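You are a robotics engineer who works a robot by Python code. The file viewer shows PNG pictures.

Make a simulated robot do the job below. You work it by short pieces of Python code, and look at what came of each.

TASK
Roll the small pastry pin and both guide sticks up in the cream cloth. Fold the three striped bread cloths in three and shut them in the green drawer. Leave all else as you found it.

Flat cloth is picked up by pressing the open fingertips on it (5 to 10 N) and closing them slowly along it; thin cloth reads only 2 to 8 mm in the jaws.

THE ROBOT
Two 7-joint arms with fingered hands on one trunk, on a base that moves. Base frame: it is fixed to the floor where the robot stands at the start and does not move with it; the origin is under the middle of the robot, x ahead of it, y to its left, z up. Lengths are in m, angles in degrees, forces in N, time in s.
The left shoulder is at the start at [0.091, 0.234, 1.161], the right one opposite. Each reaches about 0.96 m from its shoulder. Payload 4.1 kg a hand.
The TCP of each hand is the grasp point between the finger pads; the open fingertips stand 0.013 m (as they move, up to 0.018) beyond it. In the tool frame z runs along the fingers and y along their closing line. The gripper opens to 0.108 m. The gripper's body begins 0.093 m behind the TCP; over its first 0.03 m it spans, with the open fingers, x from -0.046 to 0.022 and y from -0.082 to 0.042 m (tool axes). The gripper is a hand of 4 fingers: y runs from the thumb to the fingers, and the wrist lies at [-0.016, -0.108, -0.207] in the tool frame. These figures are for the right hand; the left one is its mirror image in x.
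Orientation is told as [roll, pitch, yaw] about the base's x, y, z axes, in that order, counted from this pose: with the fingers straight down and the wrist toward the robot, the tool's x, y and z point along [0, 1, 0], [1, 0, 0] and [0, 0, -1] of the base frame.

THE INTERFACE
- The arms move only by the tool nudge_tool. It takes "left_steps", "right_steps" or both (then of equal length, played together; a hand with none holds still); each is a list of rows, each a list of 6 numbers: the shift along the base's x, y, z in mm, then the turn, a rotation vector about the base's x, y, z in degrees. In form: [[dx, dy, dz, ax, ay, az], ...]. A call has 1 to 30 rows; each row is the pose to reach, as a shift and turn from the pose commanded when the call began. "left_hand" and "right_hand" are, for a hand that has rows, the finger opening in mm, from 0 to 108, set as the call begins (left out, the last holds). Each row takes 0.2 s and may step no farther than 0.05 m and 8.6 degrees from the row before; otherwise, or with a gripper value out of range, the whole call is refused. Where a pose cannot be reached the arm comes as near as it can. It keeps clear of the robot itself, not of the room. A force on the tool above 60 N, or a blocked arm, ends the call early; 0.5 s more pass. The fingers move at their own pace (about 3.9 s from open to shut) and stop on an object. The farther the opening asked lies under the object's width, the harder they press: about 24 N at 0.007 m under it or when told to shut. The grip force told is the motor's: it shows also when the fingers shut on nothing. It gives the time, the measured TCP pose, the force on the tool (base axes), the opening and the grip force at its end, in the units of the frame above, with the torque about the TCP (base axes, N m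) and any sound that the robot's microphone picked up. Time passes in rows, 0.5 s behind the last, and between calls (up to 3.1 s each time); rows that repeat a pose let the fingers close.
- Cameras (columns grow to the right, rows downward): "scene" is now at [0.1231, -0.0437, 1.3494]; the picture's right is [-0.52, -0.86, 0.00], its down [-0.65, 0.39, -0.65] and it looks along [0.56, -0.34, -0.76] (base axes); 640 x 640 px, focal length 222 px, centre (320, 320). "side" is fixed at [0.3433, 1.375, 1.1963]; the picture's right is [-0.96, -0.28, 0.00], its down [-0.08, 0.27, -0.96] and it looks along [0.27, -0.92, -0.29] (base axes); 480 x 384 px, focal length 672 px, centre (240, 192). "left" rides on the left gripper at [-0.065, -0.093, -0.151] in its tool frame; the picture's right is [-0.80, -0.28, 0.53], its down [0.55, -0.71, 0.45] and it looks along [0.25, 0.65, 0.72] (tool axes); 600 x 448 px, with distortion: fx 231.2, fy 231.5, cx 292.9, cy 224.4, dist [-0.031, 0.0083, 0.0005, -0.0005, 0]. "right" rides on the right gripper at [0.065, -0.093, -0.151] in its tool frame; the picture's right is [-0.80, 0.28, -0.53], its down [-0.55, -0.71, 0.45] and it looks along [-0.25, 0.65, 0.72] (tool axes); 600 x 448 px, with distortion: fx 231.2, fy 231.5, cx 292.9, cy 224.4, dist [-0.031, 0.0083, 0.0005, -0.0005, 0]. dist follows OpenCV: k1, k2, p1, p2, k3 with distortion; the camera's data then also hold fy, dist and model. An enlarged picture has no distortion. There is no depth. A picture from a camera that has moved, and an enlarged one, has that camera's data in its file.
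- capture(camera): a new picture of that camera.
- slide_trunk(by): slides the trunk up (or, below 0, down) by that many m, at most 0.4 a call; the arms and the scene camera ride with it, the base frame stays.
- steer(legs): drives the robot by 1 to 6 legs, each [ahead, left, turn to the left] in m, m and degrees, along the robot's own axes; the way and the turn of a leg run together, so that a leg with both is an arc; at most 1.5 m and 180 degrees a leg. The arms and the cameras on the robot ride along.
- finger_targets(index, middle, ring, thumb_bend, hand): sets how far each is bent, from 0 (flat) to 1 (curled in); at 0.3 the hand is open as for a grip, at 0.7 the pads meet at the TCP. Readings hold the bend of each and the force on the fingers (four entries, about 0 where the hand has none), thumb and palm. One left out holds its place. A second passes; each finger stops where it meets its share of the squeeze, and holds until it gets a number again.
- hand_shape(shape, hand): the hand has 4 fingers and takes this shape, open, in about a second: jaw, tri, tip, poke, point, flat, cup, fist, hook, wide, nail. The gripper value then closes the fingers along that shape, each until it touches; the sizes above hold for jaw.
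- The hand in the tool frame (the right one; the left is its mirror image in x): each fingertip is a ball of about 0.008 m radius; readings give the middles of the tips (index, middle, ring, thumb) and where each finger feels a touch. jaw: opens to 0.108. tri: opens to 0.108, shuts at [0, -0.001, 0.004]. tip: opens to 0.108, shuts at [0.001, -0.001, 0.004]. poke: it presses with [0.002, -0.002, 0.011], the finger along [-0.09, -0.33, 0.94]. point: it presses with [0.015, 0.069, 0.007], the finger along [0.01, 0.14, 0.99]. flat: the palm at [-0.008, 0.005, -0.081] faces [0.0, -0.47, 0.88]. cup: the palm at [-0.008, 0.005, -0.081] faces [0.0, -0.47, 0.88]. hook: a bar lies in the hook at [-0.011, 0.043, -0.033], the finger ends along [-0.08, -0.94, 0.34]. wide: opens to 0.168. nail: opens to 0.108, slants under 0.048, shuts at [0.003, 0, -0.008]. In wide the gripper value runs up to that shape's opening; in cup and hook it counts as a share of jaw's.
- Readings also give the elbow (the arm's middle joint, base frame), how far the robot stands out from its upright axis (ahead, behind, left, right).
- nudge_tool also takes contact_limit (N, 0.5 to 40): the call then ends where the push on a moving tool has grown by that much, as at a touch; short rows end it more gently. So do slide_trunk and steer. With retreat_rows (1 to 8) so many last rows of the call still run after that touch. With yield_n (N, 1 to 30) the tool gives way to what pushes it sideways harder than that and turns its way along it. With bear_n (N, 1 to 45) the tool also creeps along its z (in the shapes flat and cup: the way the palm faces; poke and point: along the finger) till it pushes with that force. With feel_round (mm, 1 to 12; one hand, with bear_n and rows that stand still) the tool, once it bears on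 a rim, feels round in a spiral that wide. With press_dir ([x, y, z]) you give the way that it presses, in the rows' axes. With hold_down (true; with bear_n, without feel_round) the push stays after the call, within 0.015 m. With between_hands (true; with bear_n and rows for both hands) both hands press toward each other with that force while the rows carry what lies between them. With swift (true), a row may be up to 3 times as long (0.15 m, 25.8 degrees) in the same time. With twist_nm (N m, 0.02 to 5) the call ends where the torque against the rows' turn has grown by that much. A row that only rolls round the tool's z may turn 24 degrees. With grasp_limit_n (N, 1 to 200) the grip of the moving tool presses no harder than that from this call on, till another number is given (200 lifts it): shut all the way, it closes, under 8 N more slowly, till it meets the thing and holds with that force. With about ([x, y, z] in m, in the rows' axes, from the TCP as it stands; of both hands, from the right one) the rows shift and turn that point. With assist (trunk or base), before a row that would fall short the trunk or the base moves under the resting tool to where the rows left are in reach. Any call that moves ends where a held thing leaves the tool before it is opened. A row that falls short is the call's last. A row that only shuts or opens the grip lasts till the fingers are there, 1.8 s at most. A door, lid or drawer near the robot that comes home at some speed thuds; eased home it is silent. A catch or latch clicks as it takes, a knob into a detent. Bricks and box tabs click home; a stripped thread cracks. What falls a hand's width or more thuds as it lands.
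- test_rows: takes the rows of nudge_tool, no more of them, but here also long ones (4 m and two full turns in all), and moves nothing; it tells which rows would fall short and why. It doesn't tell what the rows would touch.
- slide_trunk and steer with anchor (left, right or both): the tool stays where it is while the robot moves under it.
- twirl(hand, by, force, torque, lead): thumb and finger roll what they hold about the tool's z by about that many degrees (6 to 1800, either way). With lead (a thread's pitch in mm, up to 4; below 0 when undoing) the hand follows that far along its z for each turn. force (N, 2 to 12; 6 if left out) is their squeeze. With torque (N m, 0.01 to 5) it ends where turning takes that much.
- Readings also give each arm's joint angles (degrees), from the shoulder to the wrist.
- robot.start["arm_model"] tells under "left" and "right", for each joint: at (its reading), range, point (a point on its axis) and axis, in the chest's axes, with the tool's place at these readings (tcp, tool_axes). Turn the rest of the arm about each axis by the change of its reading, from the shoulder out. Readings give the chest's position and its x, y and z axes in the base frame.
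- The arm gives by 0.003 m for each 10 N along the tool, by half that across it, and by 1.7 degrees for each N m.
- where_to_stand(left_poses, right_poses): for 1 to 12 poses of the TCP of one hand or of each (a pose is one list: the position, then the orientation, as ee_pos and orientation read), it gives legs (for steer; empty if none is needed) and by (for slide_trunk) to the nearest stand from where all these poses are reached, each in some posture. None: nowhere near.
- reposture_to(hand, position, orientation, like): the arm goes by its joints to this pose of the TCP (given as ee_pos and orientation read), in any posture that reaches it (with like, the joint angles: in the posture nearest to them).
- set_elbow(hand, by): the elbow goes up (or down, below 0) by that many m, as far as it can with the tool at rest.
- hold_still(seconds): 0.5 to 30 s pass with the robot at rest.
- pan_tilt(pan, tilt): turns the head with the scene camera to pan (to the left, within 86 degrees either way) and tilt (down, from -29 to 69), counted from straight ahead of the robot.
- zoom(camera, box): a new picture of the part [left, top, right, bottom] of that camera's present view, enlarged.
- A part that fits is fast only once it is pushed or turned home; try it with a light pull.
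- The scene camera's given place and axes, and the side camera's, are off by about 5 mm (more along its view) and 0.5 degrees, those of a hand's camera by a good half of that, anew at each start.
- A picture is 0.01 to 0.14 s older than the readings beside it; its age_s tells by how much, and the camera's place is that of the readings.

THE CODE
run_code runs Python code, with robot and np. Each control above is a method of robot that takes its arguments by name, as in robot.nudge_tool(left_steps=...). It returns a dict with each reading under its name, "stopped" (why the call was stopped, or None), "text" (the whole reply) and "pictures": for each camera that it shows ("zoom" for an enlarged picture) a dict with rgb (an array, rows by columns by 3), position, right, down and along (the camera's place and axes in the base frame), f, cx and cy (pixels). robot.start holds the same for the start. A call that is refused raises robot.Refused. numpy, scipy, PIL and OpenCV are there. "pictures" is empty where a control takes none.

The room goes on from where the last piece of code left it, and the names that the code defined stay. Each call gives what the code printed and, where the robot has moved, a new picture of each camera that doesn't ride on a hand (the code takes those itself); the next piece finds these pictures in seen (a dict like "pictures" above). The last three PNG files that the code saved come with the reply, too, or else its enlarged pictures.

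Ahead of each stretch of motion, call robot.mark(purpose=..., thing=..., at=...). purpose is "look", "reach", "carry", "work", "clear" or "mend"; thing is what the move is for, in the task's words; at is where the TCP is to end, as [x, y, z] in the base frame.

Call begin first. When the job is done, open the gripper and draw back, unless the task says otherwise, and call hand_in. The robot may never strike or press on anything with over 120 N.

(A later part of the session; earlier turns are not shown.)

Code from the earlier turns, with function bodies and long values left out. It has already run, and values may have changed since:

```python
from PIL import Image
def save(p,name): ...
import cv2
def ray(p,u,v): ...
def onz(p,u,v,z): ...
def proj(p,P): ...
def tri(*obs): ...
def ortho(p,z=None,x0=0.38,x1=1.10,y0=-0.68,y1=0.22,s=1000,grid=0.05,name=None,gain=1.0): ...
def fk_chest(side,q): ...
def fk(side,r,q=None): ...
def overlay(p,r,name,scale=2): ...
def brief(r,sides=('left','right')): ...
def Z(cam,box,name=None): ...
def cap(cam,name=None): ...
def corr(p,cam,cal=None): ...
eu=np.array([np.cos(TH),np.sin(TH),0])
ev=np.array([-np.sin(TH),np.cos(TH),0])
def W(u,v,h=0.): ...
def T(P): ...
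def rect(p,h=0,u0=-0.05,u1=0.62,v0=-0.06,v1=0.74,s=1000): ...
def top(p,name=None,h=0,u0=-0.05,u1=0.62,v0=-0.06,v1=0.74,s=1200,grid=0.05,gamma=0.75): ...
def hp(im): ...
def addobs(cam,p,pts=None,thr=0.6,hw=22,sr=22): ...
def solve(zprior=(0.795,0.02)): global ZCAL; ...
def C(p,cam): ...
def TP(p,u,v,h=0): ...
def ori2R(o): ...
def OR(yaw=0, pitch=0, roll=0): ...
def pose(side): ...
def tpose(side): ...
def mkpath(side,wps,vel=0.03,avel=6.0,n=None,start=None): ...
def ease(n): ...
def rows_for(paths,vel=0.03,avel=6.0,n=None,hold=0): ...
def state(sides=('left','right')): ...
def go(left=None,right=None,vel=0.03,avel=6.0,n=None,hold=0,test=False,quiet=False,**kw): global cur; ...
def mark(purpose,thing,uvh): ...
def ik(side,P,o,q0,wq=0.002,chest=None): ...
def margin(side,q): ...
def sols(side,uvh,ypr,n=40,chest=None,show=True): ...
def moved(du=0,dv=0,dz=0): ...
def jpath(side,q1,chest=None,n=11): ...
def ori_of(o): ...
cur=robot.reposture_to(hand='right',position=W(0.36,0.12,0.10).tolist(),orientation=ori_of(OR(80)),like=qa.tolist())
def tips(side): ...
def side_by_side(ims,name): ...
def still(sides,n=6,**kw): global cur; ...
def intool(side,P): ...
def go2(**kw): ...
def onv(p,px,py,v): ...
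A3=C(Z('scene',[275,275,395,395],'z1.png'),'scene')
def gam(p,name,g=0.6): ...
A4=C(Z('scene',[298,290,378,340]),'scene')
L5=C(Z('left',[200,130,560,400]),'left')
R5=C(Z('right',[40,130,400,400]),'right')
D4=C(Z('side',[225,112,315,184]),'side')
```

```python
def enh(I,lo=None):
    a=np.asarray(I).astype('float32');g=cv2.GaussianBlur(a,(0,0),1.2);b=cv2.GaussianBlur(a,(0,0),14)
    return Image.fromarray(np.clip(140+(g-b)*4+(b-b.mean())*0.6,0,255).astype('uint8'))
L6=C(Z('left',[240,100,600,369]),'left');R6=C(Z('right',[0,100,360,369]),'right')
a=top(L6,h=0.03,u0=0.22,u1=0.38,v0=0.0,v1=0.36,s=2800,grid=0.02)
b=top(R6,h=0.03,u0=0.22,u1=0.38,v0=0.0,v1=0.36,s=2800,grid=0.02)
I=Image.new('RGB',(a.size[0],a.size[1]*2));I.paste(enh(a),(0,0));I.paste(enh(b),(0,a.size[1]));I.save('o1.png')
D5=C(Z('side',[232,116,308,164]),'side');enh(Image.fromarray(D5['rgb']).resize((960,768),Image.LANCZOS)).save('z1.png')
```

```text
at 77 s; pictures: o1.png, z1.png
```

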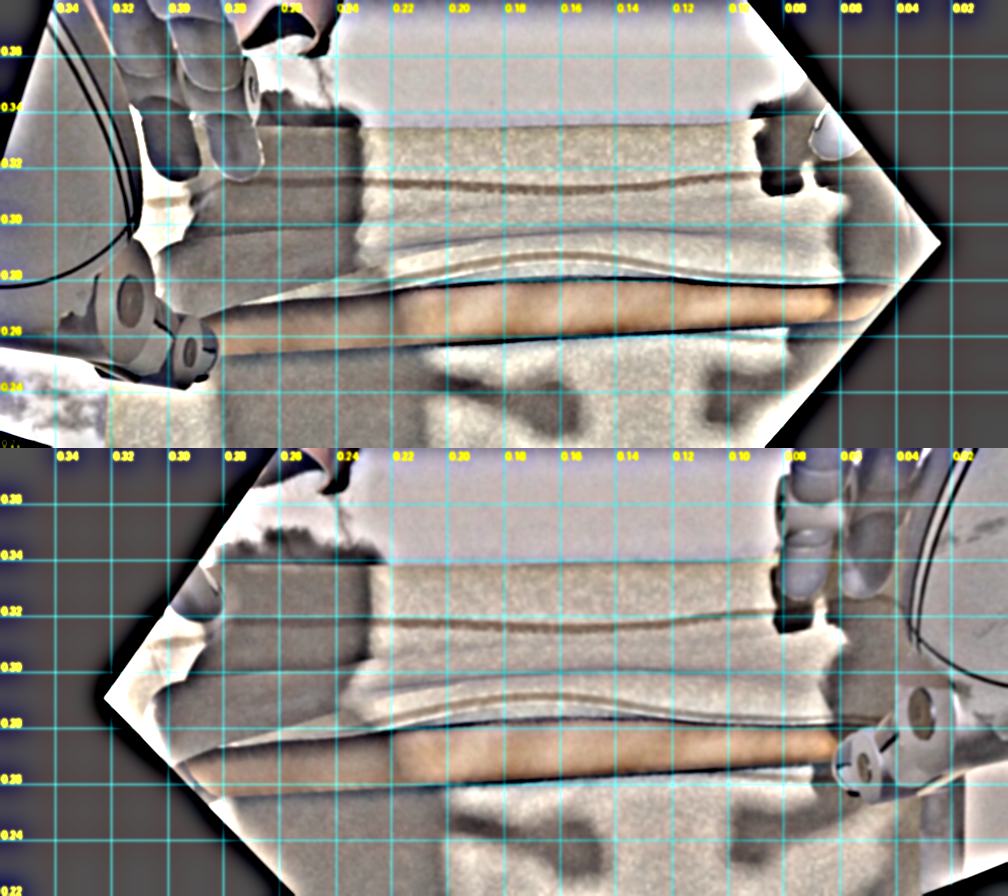

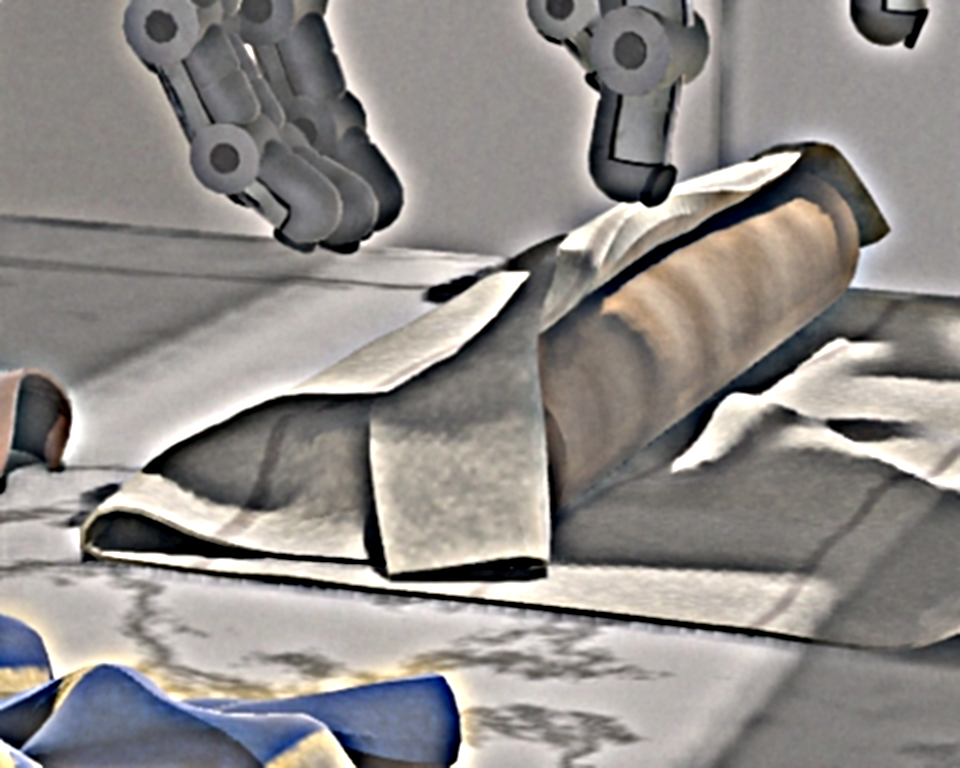

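```python
A5=C(Z('scene',[298,290,378,340]),'scene')
def ray2(p,px,py):
    o,d=ray(p,px,py);return T(o),np.array([d@eu,d@ev,d[2]])
def cross2(o1,d1,o2,d2):
    A=np.array([[d1[0],-d2[0]],[d1[2],-d2[2]]]);t=np.linalg.solve(A,(o2-o1)[[0,2]]);return (o1+d1*t[0]).round(4)
oc=T(L6['position']);orr=T(R6['position']);print(oc,orr)
a=top(A5,h=0.03,u0=0.22,u1=0.38,v0=0.0,v1=0.36,s=2800,grid=0.02);b=top(L6,h=0.03,u0=0.22,u1=0.38,v0=0.0,v1=0.36,s=2800,grid=0.02)
I=Image.new('RGB',(a.size[0],a.size[1]*2));I.paste(enh(a),(0,0));I.paste(enh(b),(0,a.size[1]));I.save('o1.png')
os_=T(A5['position']);print(os_)
```

```text
[0.22388489 0.20515744 0.24058725] [0.22712982 0.13778499 0.24467384]
[-0.20762757  0.2228366   0.54989176]
at 77 s; pictures: o1.png
```

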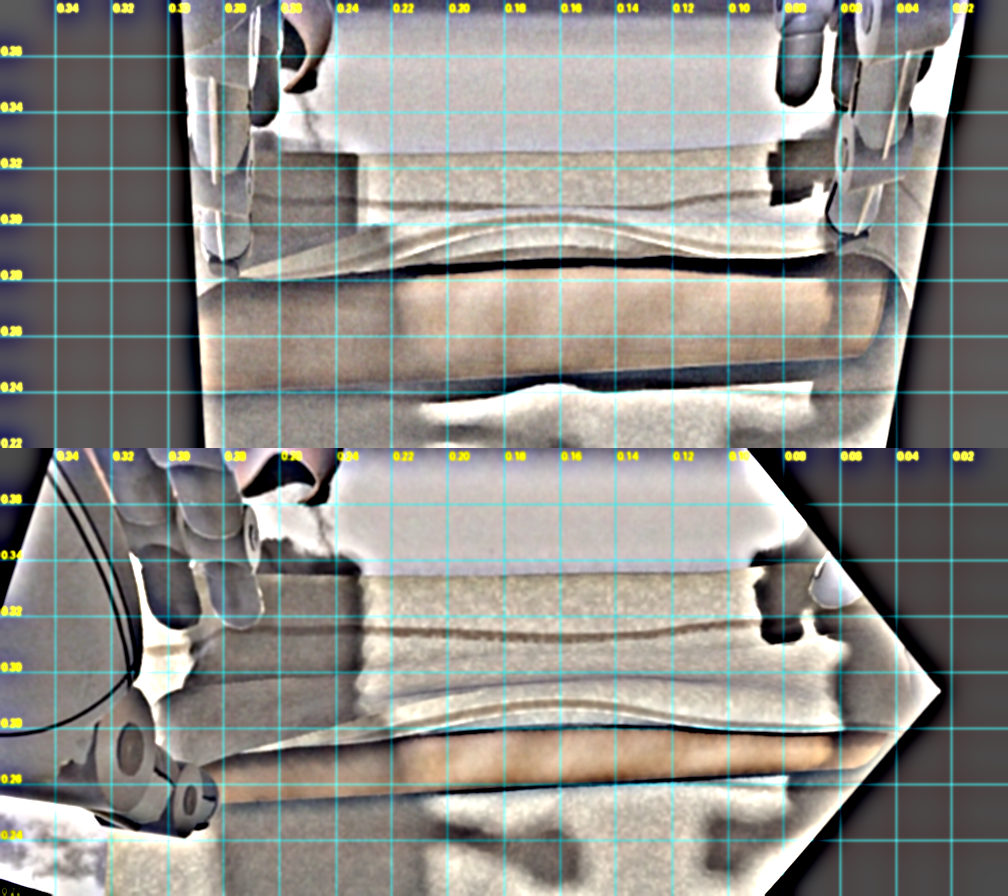

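```python
mark('mend','cream cloth',(0.275,0.27,0.051))
go2(left=[(0.276,0.268,0.055,2,6,0),(0.275,0.268,0.0375,2,5,0)],right=[(0.285,0.076,0.055,2,6,0),(0.284,0.076,0.0375,2,5,0)],vel=0.012,left_hand=37,right_hand=37)
print(tips('left'),tips('right'))
Z('side',[232,116,308,164],'z0.png')
go2(left=[(0.275,0.268,0.046,2,3,0)],right=[(0.284,0.076,0.046,2,3,0)],n=4,left_hand=20,right_hand=20)
Z('side',[232,116,308,164],'z1.png');side_by_side([Image.open('z0.png'),Image.open('z1.png')],'z1.png')
gam(Z('left',[230,170,430,330]),'z2.png');gam(Z('right',[170,170,370,330]),'z3.png')
```

```text
t 78.0 stopped: None
  left uvh [0.2747 0.2675 0.0374] ypr [2.3 5.2 0. ] F [ 0.5 -1.5 -0.8] w 0.0374 gf 0.1 ff [0.0, 0.0, 0.1, 0.0, 0.0, 0.1]
    q [58.9, 35.4, -67.1, 113.8, 35.7, -92.4, 85.8] elbow [0.07  0.6   0.209]
  right uvh [0.2842 0.0758 0.0374] ypr [ 2.2  4.9 -0.1] F [-0.1 -1.1  1.9] w 0.0382 gf 0.0 ff [0.0, 0.0, 0.1, 0.0, 0.0, 0.0]
    q [42.1, 38.3, -46.1, 116.4, 30.9, -93.2, 61.4] elbow [ 0.001 -0.203  0.14 ]
  >> ["left joints allow a turn about the tool's z of: [240.0, -50.0]", "right joints allow a turn about the tool's z of: [40.0, -230.0]"]
[[0.3003 0.259  0.0314]
 [0.2997 0.279  0.0311]
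 [0.2997 0.2966 0.0355]
 [0.2479 0.2684 0.0369]] [[0.3097 0.0863 0.0316]
 [0.3098 0.0668 0.0309]
 [0.3125 0.0489 0.0352]
 [0.2582 0.072  0.0365]]
t 79.3 stopped: None
  left uvh [0.2755 0.2684 0.0456] ypr [ 1.8  3.2 -0.1] F [ 0.6 -2.8 -1.1] w 0.0204 gf 0.1 ff [0.0, 0.0, 0.0, 0.0, 0.0, 0.0]
    q [59.4, 36.2, -67.9, 115.1, 34.2, -92.2, 86.4] elbow [0.07  0.604 0.213]
  right uvh [0.2843 0.0755 0.0462] ypr [1.9 3.1 0.2] F [-0.5 -0.1 -1.6] w 0.0212 gf 0.1 ff [0.0, 0.0, 0.0, 0.1, 0.0, 0.0]
    q [41.9, 38.7, -45.8, 117.7, 29.5, -93.2, 62.1] elbow [-0.001 -0.205  0.14 ]
  >> ["left joints allow a turn about the tool's z of: [240.0, -50.0]", "right joints allow a turn about the tool's z of: [40.0, -230.0]"]
at 79 s; pictures: scene, side, z1.png, z2.png, z3.png
```

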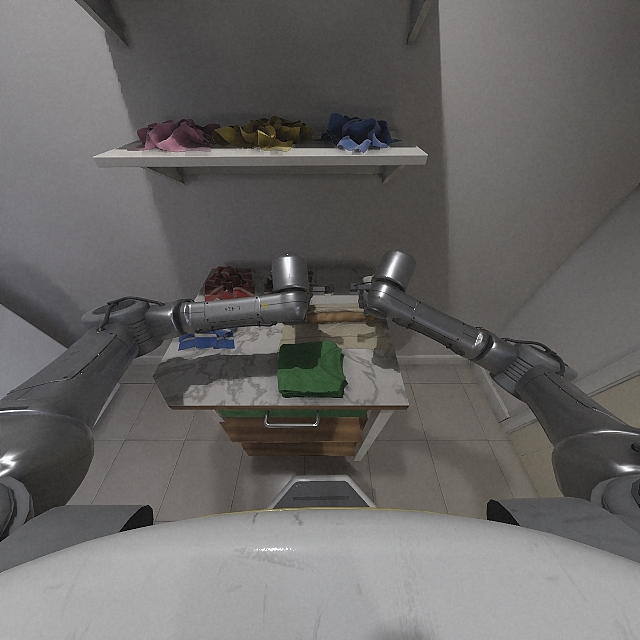

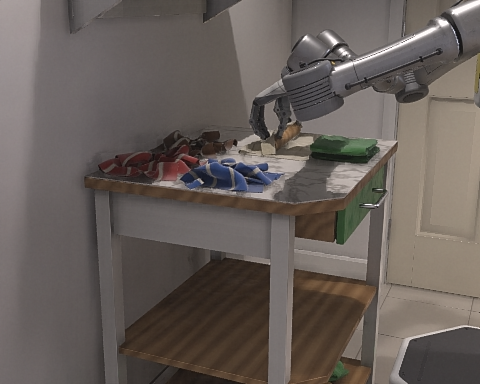

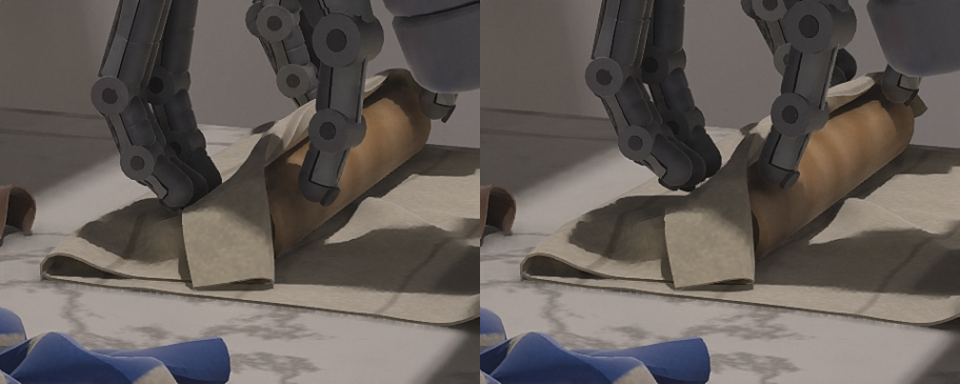

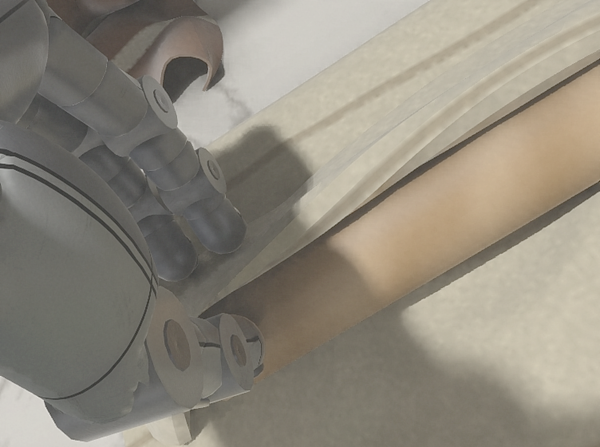

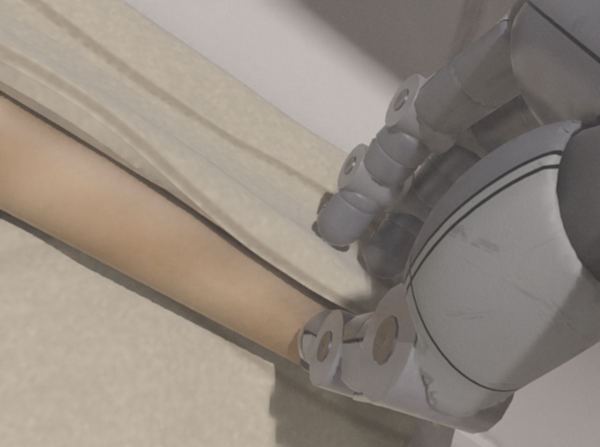

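```python
go2(left=[(0.274,0.268,0.0495,2,0,0)],right=[(0.283,0.076,0.0495,2,0,0)],n=4,hold=4,left_hand=0,right_hand=0,grasp_limit_n=20)
print(tips('left'),tips('right'))
Z('side',[232,116,308,164],'z1.png')
gam(Z('left',[230,170,430,330]),'z2.png');gam(Z('right',[170,170,370,330]),'z3.png')
```

```text
t 81.5 stopped: None
  left uvh [0.2737 0.2675 0.0501] ypr [ 2.3 -0.1 -0.2] F [ 1.1 -2.7  0.7] w 0.0 gf 20.2 ff [0.0, 0.0, 0.0, 0.1, 0.0, 0.0]
    q [58.9, 36.2, -68.8, 116.8, 30.1, -93.0, 88.2] elbow [0.068 0.605 0.211]
  right uvh [0.2824 0.0767 0.0505] ypr [ 1.9 -0.   0.1] F [ 0.9 -2.   1.8] w 0.0 gf 20.3 ff [0.0, 0.0, 0.0, 0.0, 1.7, 0.0]
    q [40.9, 38.9, -46.4, 119.5, 25.9, -92.3, 62.9] elbow [-0.005 -0.208  0.138]
  >> ["left joints allow a turn about the tool's z of: [250.0, -50.0]", "right joints allow a turn about the tool's z of: [40.0, -240.0]"]
[[0.2778 0.2581 0.0444]
 [0.2771 0.2777 0.0451]
 [0.2728 0.2956 0.0486]
 [0.2667 0.2657 0.0458]] [[0.2846 0.0847 0.046 ]
 [0.2855 0.0664 0.0443]
 [0.2843 0.0488 0.0491]
 [0.2736 0.0772 0.0464]]
at 82 s; pictures: scene, side, z1.png, z2.png, z3.png
```

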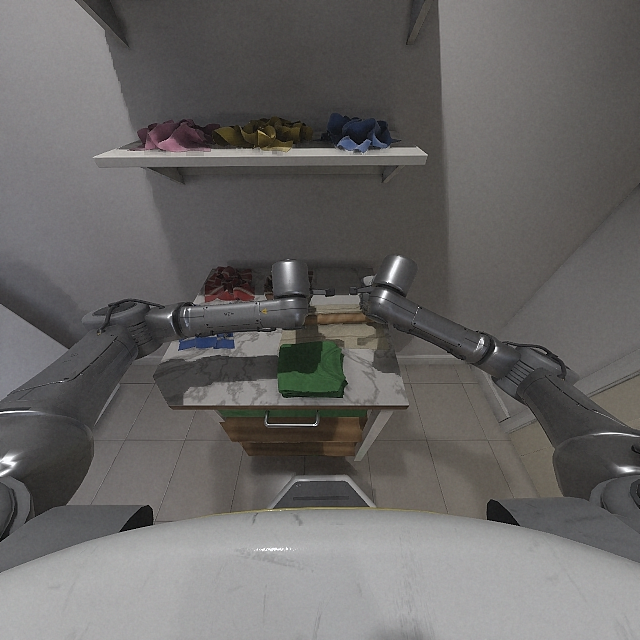

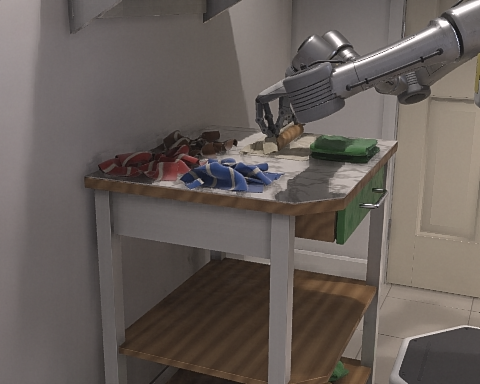

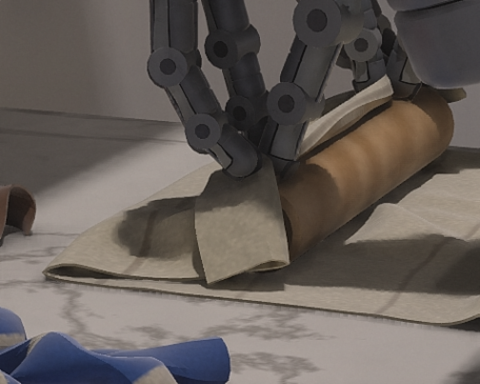

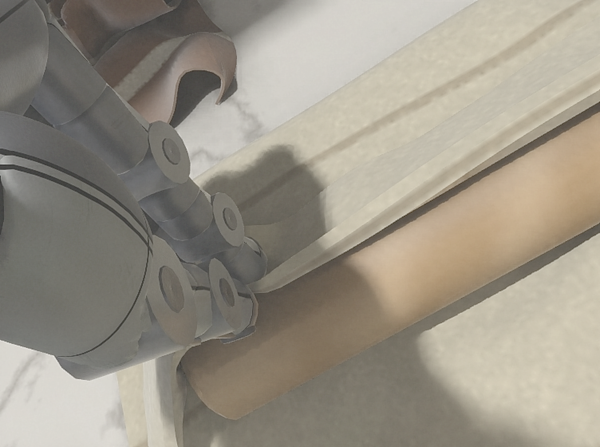

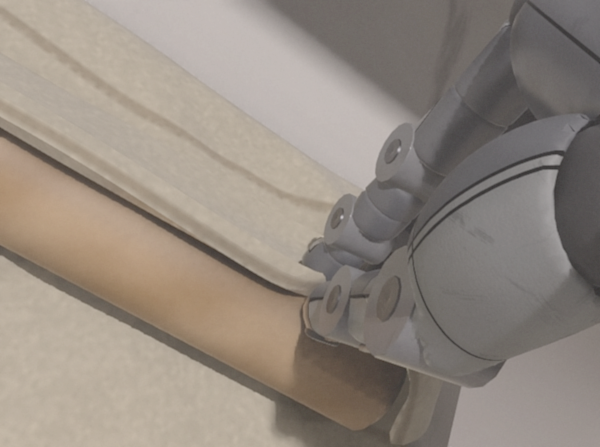

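```python
mark('work','cream cloth',(0.235,0.268,0.055))
go2(left=[(0.268,0.268,0.061,2,-6,0),(0.25,0.268,0.062,2,-15,0),(0.236,0.268,0.055,2,-20,0)],right=[(0.277,0.076,0.061,2,-6,0),(0.258,0.076,0.062,2,-15,0),(0.243,0.076,0.055,2,-20,0)],vel=0.01,avel=4)
D4=C(Z('side',[232,116,308,164],'z1.png'),'side')
gam(Z('left',[230,150,470,340]),'z2.png');A5=C(Z('scene',[298,290,378,370]),'scene');gam(A5,'z3.png')
```

```text
t 83.6 stopped: None
  left uvh [0.2358 0.2676 0.0551] ypr [  1.9 -20.2   0.1] F [-0.1 -3.  -0.4] w 0.0 gf 20.0 ff [0.0, 0.1, 0.0, 0.0, 0.1, 0.0]
    q [54.2, 36.4, -80.1, 125.8, 0.6, -98.8, 96.4] elbow [0.048 0.615 0.18 ]
  right uvh [0.2433 0.0757 0.0538] ypr [  2.  -20.1  -0.2] F [-0.4  0.5  2.3] w 0.0 gf 20.4 ff [0.0, 0.1, 0.1, 0.1, 0.0, 0.0]
    q [29.5, 40.8, -52.8, 129.6, -4.3, -85.1, 68.4] elbow [-0.069 -0.23   0.097]
  >> ["left joints allow a turn about the tool's z of: [120.0, -20.0]", "right joints allow a turn about the tool's z of: [30.0, -320.0]"]
at 84 s; pictures: scene, side, z1.png, z2.png, z3.png
```

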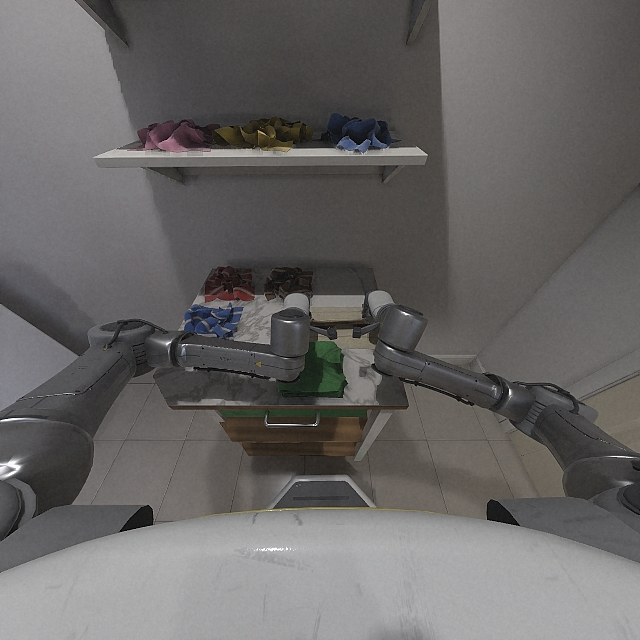

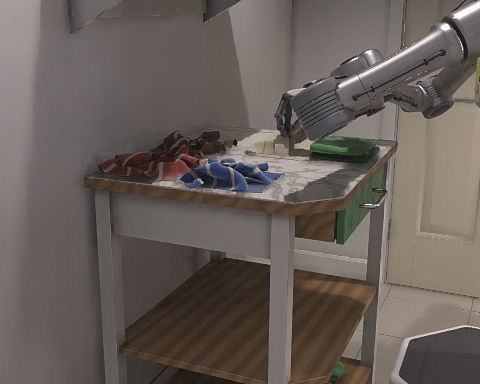

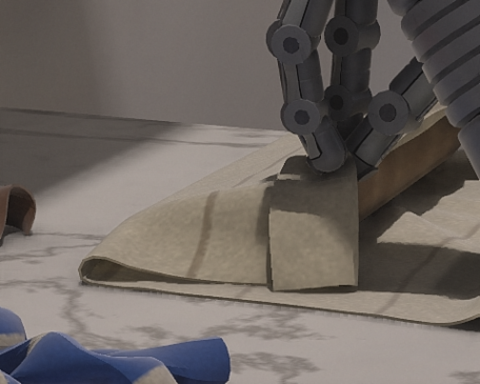

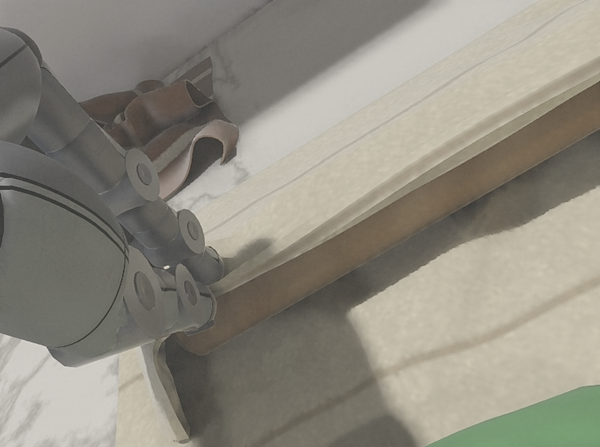

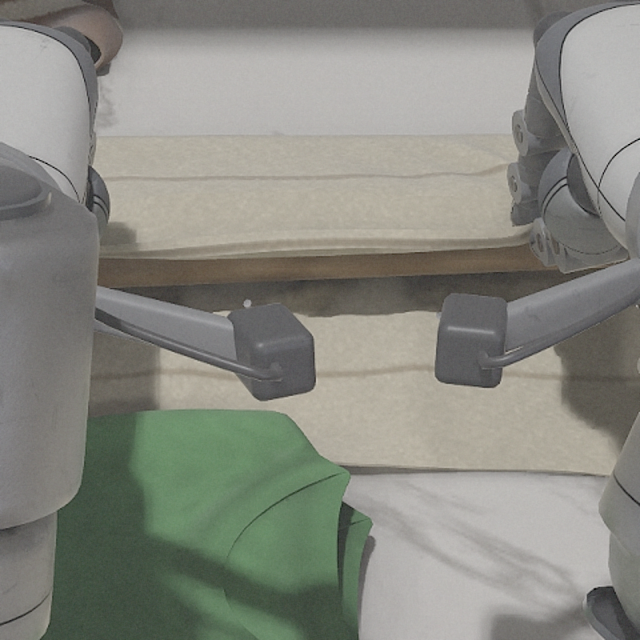

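```python
def pin_u(p,px,r=0.0172,hc=0.0195):
    o,d=ray2(p,*px);n=np.array([-d[2],d[0]]);n/=np.linalg.norm(n)
    return round(o[0]+(r-(hc-o[2])*n[1])/n[0],4),TP(p,*px,0.01)[1]
print([pin_u(A5,px) for px in((110,287),(320,281),(520,273))],'rear',TP(A5,130,137,0.016),TP(A5,320,135,0.016),TP(A5,500,135,0.016),'tail',TP(A5,500,470,0.002))
print(tips('left'),tips('right'))
```

```text
[(np.float64(0.2607), np.float64(0.2459)), (np.float64(0.2626), np.float64(0.1621)), (np.float64(0.2656), np.float64(0.0818))] rear [0.3243 0.2383 0.016 ] [0.3242 0.1575 0.016 ] [0.323 0.081 0.016] tail [0.1622 0.1006 0.002 ]
[[0.2415 0.2583 0.051 ]
 [0.2407 0.2779 0.0517]
 [0.2355 0.2957 0.0539]
 [0.2307 0.266  0.0486]] [[0.248  0.084  0.0505]
 [0.2484 0.0655 0.049 ]
 [0.2456 0.0478 0.0529]
 [0.2372 0.0766 0.0473]]
at 84 s; pictures: none, as the robot has not moved
```

```python
def body_pts(side,r=None,q=None):
    r=cur if r is None else r
    P,A,t,Rm=fk(side,r,q);out={}
    def cyl(c,a,s0,s1,rad):
        b=np.cross(a,[0.3,0.5,0.81]);b/=np.linalg.norm(b);c2=np.cross(a,b)
        return np.array([c+a*s+rad*(np.cos(f)*b+np.sin(f)*c2) for s in np.linspace(s0,s1,5) for f in np.linspace(0,6.28,12,endpoint=False)])
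    out['wrist']=cyl(P[5],A[5],-0.058,0.108,0.047)
    e=P[5]+A[5]*0.07;d=e-P[4];Ln=np.linalg.norm(d);out['fore']=cyl(P[4],d/Ln,0,Ln,0.05)
    out['elbow']=cyl(P[3],A[3],-0.075,0.075,0.065)
    d=P[3]-P[2];Ln=np.linalg.norm(d);out['upper']=cyl(P[2],d/Ln,0,Ln,0.06)
    sx=1 if side=='right' else -1
    out['cam']=np.array([t+Rm@(np.array([0.065*sx,-0.093,-0.151])+0.02*np.array(s)) for s in[(a,b,c) for a in(-1,1) for b in(-1,1) for c in(-1,1)]])
    return {k:np.array([T(x) for x in v]) for k,v in out.items()}
def clear(side,r=None,q=None):
    s=side
    for k,X in body_pts(side,r,q).items():
        m=(X[:,0]>-0.02)&(X[:,1]>-0.02)&(X[:,1]<0.70)
        if m.any(): i=np.argmin(np.where(m,X[:,2],9));s+=' | %s low %s'%(k,X[i].round(2))
        m2=m&(X[:,0]>0.30)
        if m2.any() and X[m2,2].max()>0.33: s+=' (under shelf top %.2f)'%X[m2,2].max()
    print(s)
clear('left');clear('right')
mark('work','cream cloth',(0.226,0.268,0.022))
go2(left=[(0.226,0.268,0.044,2,-20,0),(0.223,0.268,0.032,2,-20,0),(0.226,0.268,0.022,2,-20,0)],right=[(0.232,0.076,0.044,2,-20,0),(0.229,0.076,0.032,2,-20,0),(0.232,0.076,0.022,2,-20,0)],vel=0.007,avel=4)
clear('left');clear('right')
D4=C(Z('side',[232,116,308,164],'z1.png'),'side')
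gam(Z('left',[230,150,470,340]),'z2.png');A5=C(Z('scene',[298,290,378,370]),'scene');gam(A5,'z3.png')
```

```text
left | wrist low [0.04 0.28 0.1 ] | fore low [0.01 0.29 0.11] | elbow low [0.06 0.61 0.08] | upper low [0.02 0.61 0.13] | cam low [0.08 0.22 0.14]
right | wrist low [0.07 0.07 0.14] | fore low [ 0.03 -0.01  0.15] | cam low [0.09 0.16 0.14]
t 85.7 stopped: None
  left uvh [0.2262 0.2681 0.0218] ypr [  1.9 -20.2  -0. ] F [-1.4 -3.8  1.1] w 0.0 gf 20.2 ff [0.0, 0.0, 0.0, 0.0, 0.0, 0.0]
    q [51.7, 35.9, -83.1, 123.9, -3.3, -97.0, 98.2] elbow [0.038 0.616 0.162]
  right uvh [0.2315 0.0762 0.0231] ypr [  1.8 -20.1   0.2] F [-1.5 -0.1  0.5] w 0.0 gf 19.7 ff [0.0, 0.1, 0.0, 0.1, 0.0, 0.1]
    q [26.2, 40.8, -54.9, 128.2, -8.4, -81.7, 70.2] elbow [-0.09  -0.233  0.084]
  >> ["left joints allow a turn about the tool's z of: [240.0, -30.0]", "right joints allow a turn about the tool's z of: [30.0, -100.0]"]
left | wrist low [0.03 0.29 0.06] | fore low [0.   0.29 0.07] | elbow low [0.05 0.62 0.06] | upper low [0.01 0.61 0.11] | cam low [0.07 0.22 0.11]
right | wrist low [0.06 0.06 0.11] | fore low [ 0.02 -0.01  0.13] | cam low [0.08 0.12 0.11]
at 86 s; pictures: scene, side, z1.png, z2.png, z3.png
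```

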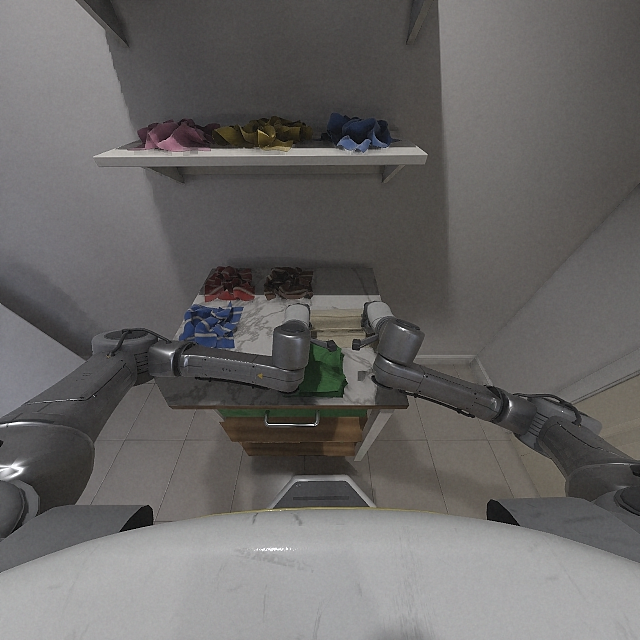

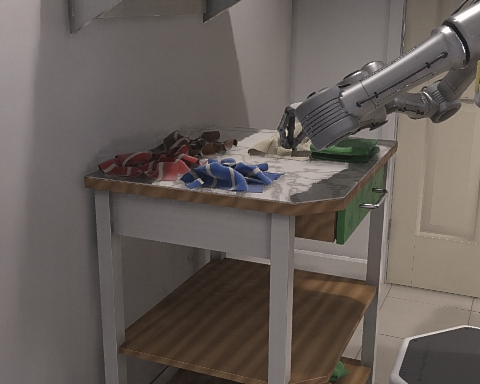

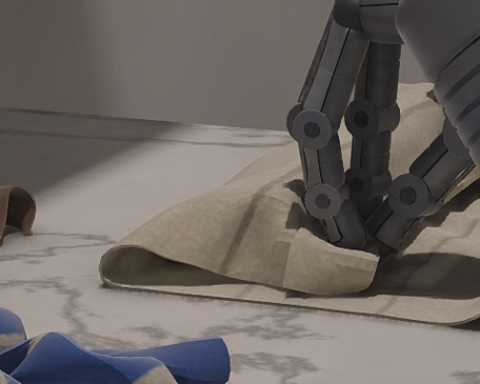

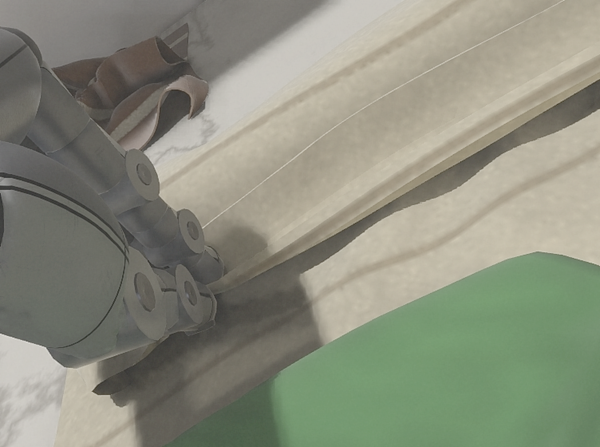

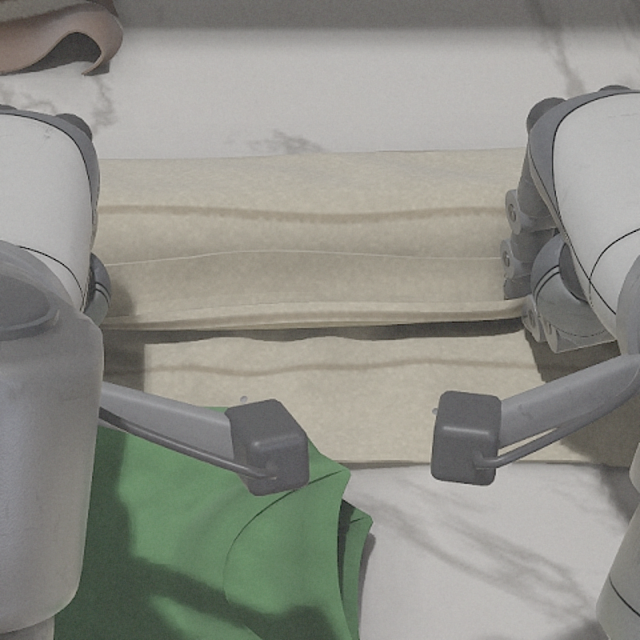

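```python
print('rear',TP(A5,130,160,0.016),TP(A5,320,153,0.016),TP(A5,500,149,0.016),'stripe2',TP(A5,320,215,0.038),'hem edge',TP(A5,320,253,0.03),'tail',TP(A5,500,465,0.002))
mark('work','cream cloth',(0.252,0.268,0.024))
go2(left=[(0.236,0.268,0.024,2,-18,0),(0.254,0.268,0.024,2,-15,0)],right=[(0.241,0.076,0.025,2,-18,0),(0.258,0.076,0.025,2,-15,0)],vel=0.007,avel=4)
D4=C(Z('side',[232,116,308,164],'z1.png'),'side')
gam(Z('left',[230,150,470,340]),'z2.png');A5=C(Z('scene',[298,290,378,370]),'scene');gam(A5,'z3.png')
```

```text
rear [0.3098 0.2382 0.016 ] [0.3126 0.1583 0.016 ] [0.3138 0.0824 0.016 ] stripe2 [0.2573 0.1632 0.038 ] hem edge [0.2446 0.1636 0.03  ] tail [0.1636 0.1005 0.002 ]
t 88.0 stopped: None
  left uvh [0.2537 0.2684 0.0248] ypr [  2.  -14.8   0.3] F [-0.5 -2.8 -0.1] w 0.0 gf 20.4 ff [0.1, 0.0, 0.0, 0.0, 0.0, 0.1]
    q [54.4, 36.4, -79.2, 120.7, 6.5, -93.5, 95.7] elbow [0.049 0.614 0.18 ]
  right uvh [0.2584 0.0759 0.0248] ypr [  1.8 -15.1   0.1] F [-3.   2.6  0.9] w 0.0 gf 19.6 ff [0.0, 0.1, 0.0, 0.1, 0.0, 0.0]
    q [31.2, 40.6, -53.1, 124.7, 1.6, -83.0, 68.6] elbow [-0.061 -0.228  0.1  ]
  >> ["left joints allow a turn about the tool's z of: [110.0, -30.0]", "right joints allow a turn about the tool's z of: [30.0, -310.0]"]
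at 89 s; pictures: scene, side, z1.png, z2.png, z3.png
```

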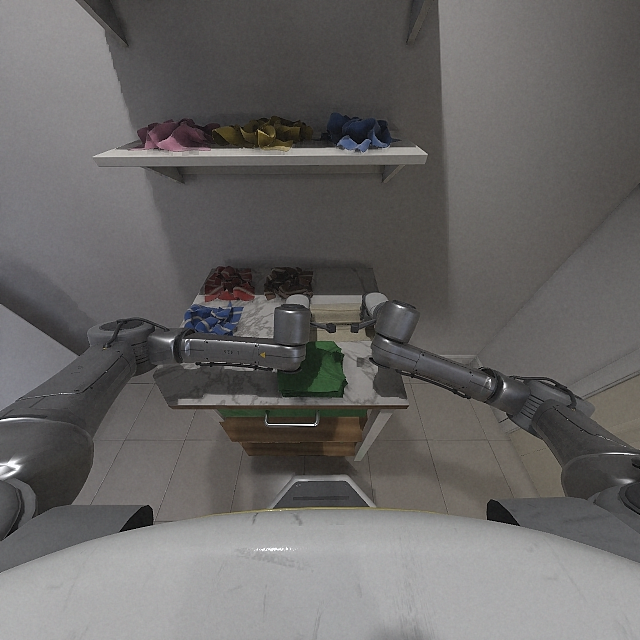

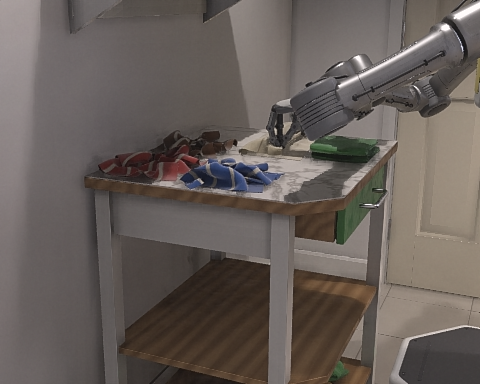

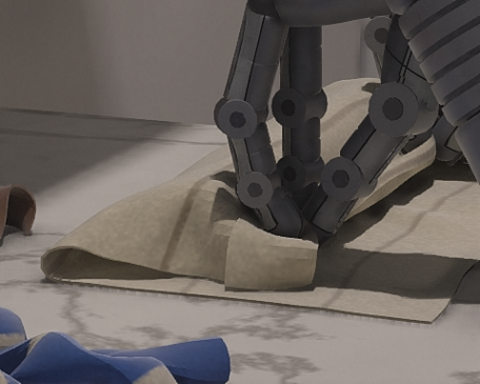

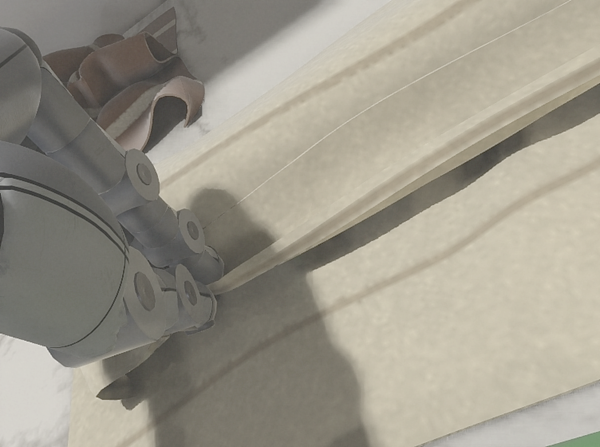

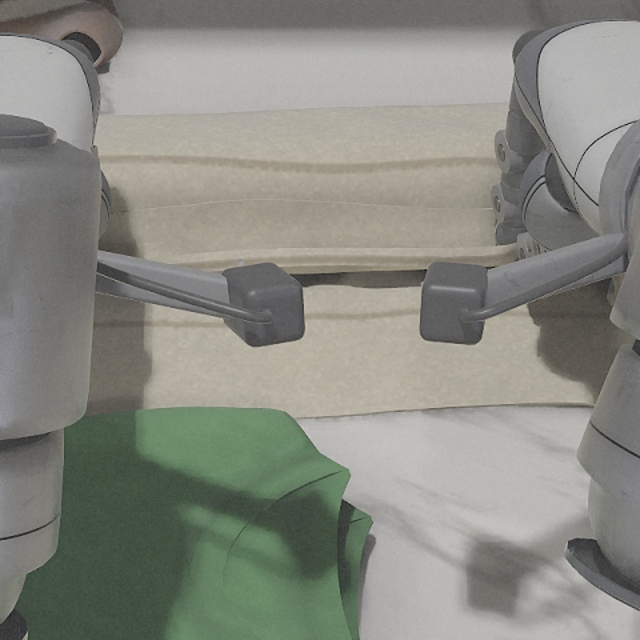

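```python
mark('clear','cream cloth',(0.235,0.268,0.085))
go2(left=[(0.243,0.268,0.025,2,-14,0)],right=[(0.247,0.076,0.025,2,-14,0)],n=4,left_hand=22,right_hand=22)
go2(left=[(0.236,0.268,0.05,2,-12,0),(0.235,0.27,0.09,0,-10,0)],right=[(0.24,0.076,0.05,2,-12,0),(0.24,0.074,0.09,0,-10,0)],vel=0.02,left_hand=60,right_hand=60)
D4=C(Z('side',[232,116,308,164],'z1.png'),'side')
gam(Z('left',[230,150,550,400]),'z2.png');A5=C(Z('scene',[278,280,398,400]),'scene');gam(A5,'z3.png')
```

```text
t 90.2 stopped: None
  left uvh [0.2434 0.2681 0.0241] ypr [  2.1 -14.   -0.1] F [-0.4  0.2  0.5] w 0.0233 gf 0.1 ff [0.0, 0.0, 0.0, 0.1, 0.0, 0.1]
    q [53.7, 36.4, -78.9, 122.3, 6.8, -94.6, 95.9] elbow [0.046 0.615 0.176]
  right uvh [0.2469 0.0753 0.0241] ypr [  2.3 -13.8  -0.2] F [ 0.2 -1.1 -1.1] w 0.0239 gf 0.0 ff [0.1, 0.0, 0.0, 0.0, 0.0, 0.0]
    q [30.7, 41.0, -53.1, 126.5, 2.5, -84.6, 68.2] elbow [-0.063 -0.23   0.1  ]
  >> ["left joints allow a turn about the tool's z of: [110.0, -30.0]", "right joints allow a turn about the tool's z of: [30.0, -310.0]"]
t 91.7 stopped: None
  left uvh [0.2348 0.2695 0.0898] ypr [-0.4 -9.8  0. ] F [-1.1 -2.2 -0.9] w 0.0573 gf 0.1 ff [0.0, 0.0, 0.0, 0.0, 0.1, 0.0]
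    q [58.6, 38.6, -71.7, 129.0, 19.9, -99.1, 91.8] elbow [0.063 0.62  0.213]
  right uvh [0.2405 0.0744 0.0906] ypr [  0.1 -10.1   0.2] F [ 0.  -1.1 -1.4] w 0.0582 gf 0.0 ff [0.0, 0.0, 0.0, 0.0, 0.0, 0.1]
    q [37.4, 40.9, -47.8, 132.4, 14.2, -97.4, 68.2] elbow [-0.026 -0.223  0.128]
  >> ["left joints allow a turn about the tool's z of: [270.0, -20.0]", "right joints allow a turn about the tool's z of: [20.0, -270.0]"]
at 92 s; pictures: scene, side, z1.png, z2.png, z3.png
```

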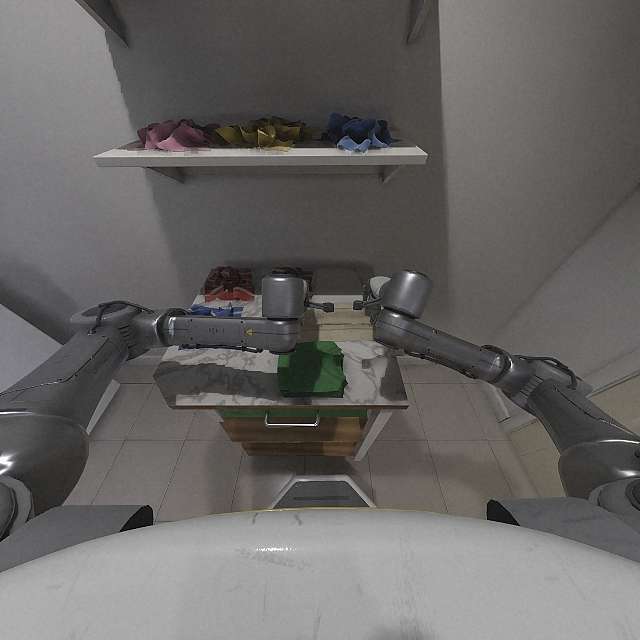

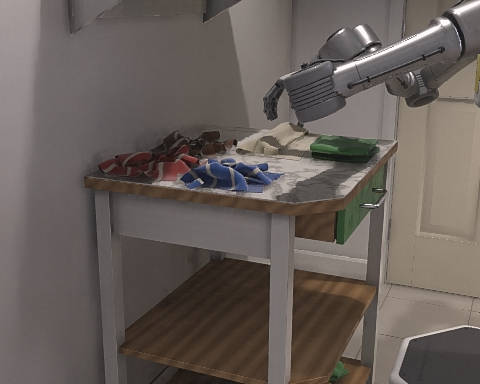

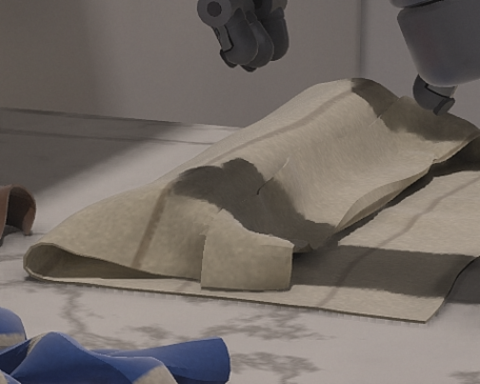

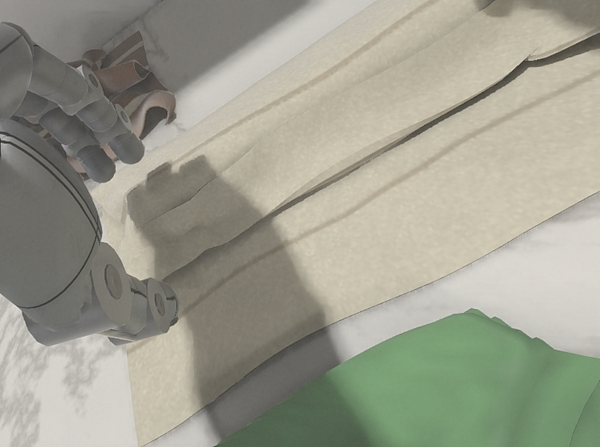

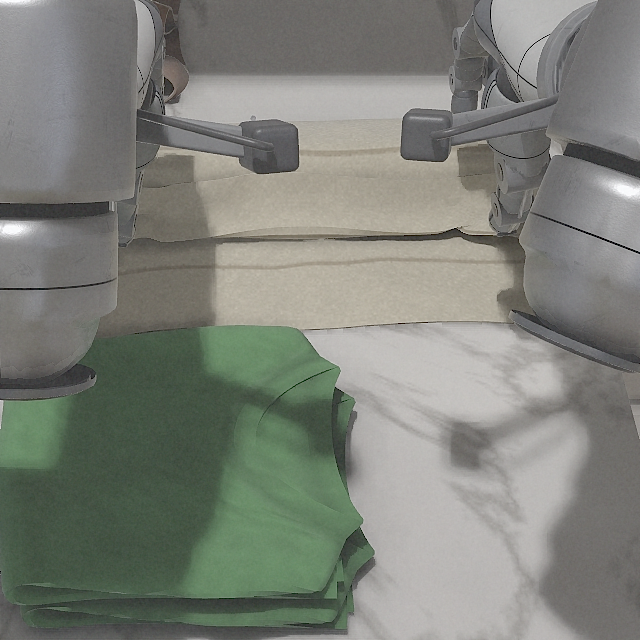

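```python
print('ridge',TP(A5,160,242,0.005),TP(A5,330,234,0.008),TP(A5,480,236,0.005),'rear',TP(A5,330,121,0.016),'tail',TP(A5,330,328,0.002),TP(A5,490,321,0.002),'stripe2',TP(A5,350,153,0.038))
mark('reach','cream cloth',(0.2,0.08,0.02))
cur=robot.hand_shape(shape='flat',hand='right');cur=robot.hand_shape(shape='flat',hand='left');state()
print(cur['right_fingertips'],cur['right_bend']);print(tips('right'))
Z('side',[195,60,395,200],'z1.png');cap('left','l.png')
```

```text
ridge [0.2522 0.2582 0.005 ] [0.2544 0.1556 0.008 ] [0.254  0.0646 0.005 ] rear [0.3439 0.1498 0.016 ] tail [0.1891 0.1599 0.002 ] [0.1927 0.068  0.002 ] stripe2 [0.2932 0.1426 0.038 ]
t 93.5 stopped: None
  left uvh [0.2349 0.2696 0.0898] ypr [-0.3 -9.8  0. ] F [-0.9 -2.1 -1.1] w 0.1037 gf 0.1 ff [0.0, 0.1, 0.0, 0.1, 0.1, 0.0]
    q [58.6, 38.7, -71.7, 129.0, 19.9, -99.1, 91.8] elbow [0.063 0.62  0.213]
  right uvh [0.2406 0.0743 0.0904] ypr [  0.1 -10.1   0.2] F [ 0.2 -0.9 -1.7] w 0.0 gf 0.1 ff [0.0, 0.0, 0.0, 0.0, 0.0, 0.0]
    q [37.4, 40.9, -47.8, 132.4, 14.2, -97.4, 68.2] elbow [-0.026 -0.223  0.128]
[[0.0123, 0.1042, -0.0263], [-0.0119, 0.1166, -0.0229], [-0.0351, 0.1018, -0.0221], [0.0143, 0.0542, -0.0304]] [0.0, 0.0, 0.01, 0.3]
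[[0.3386 0.0866 0.1346]
 [0.3514 0.0625 0.1334]
 [0.337  0.0393 0.1299]
 [0.2886 0.0885 0.1299]]
at 93 s; pictures: scene, side, z1.png, l.png
```

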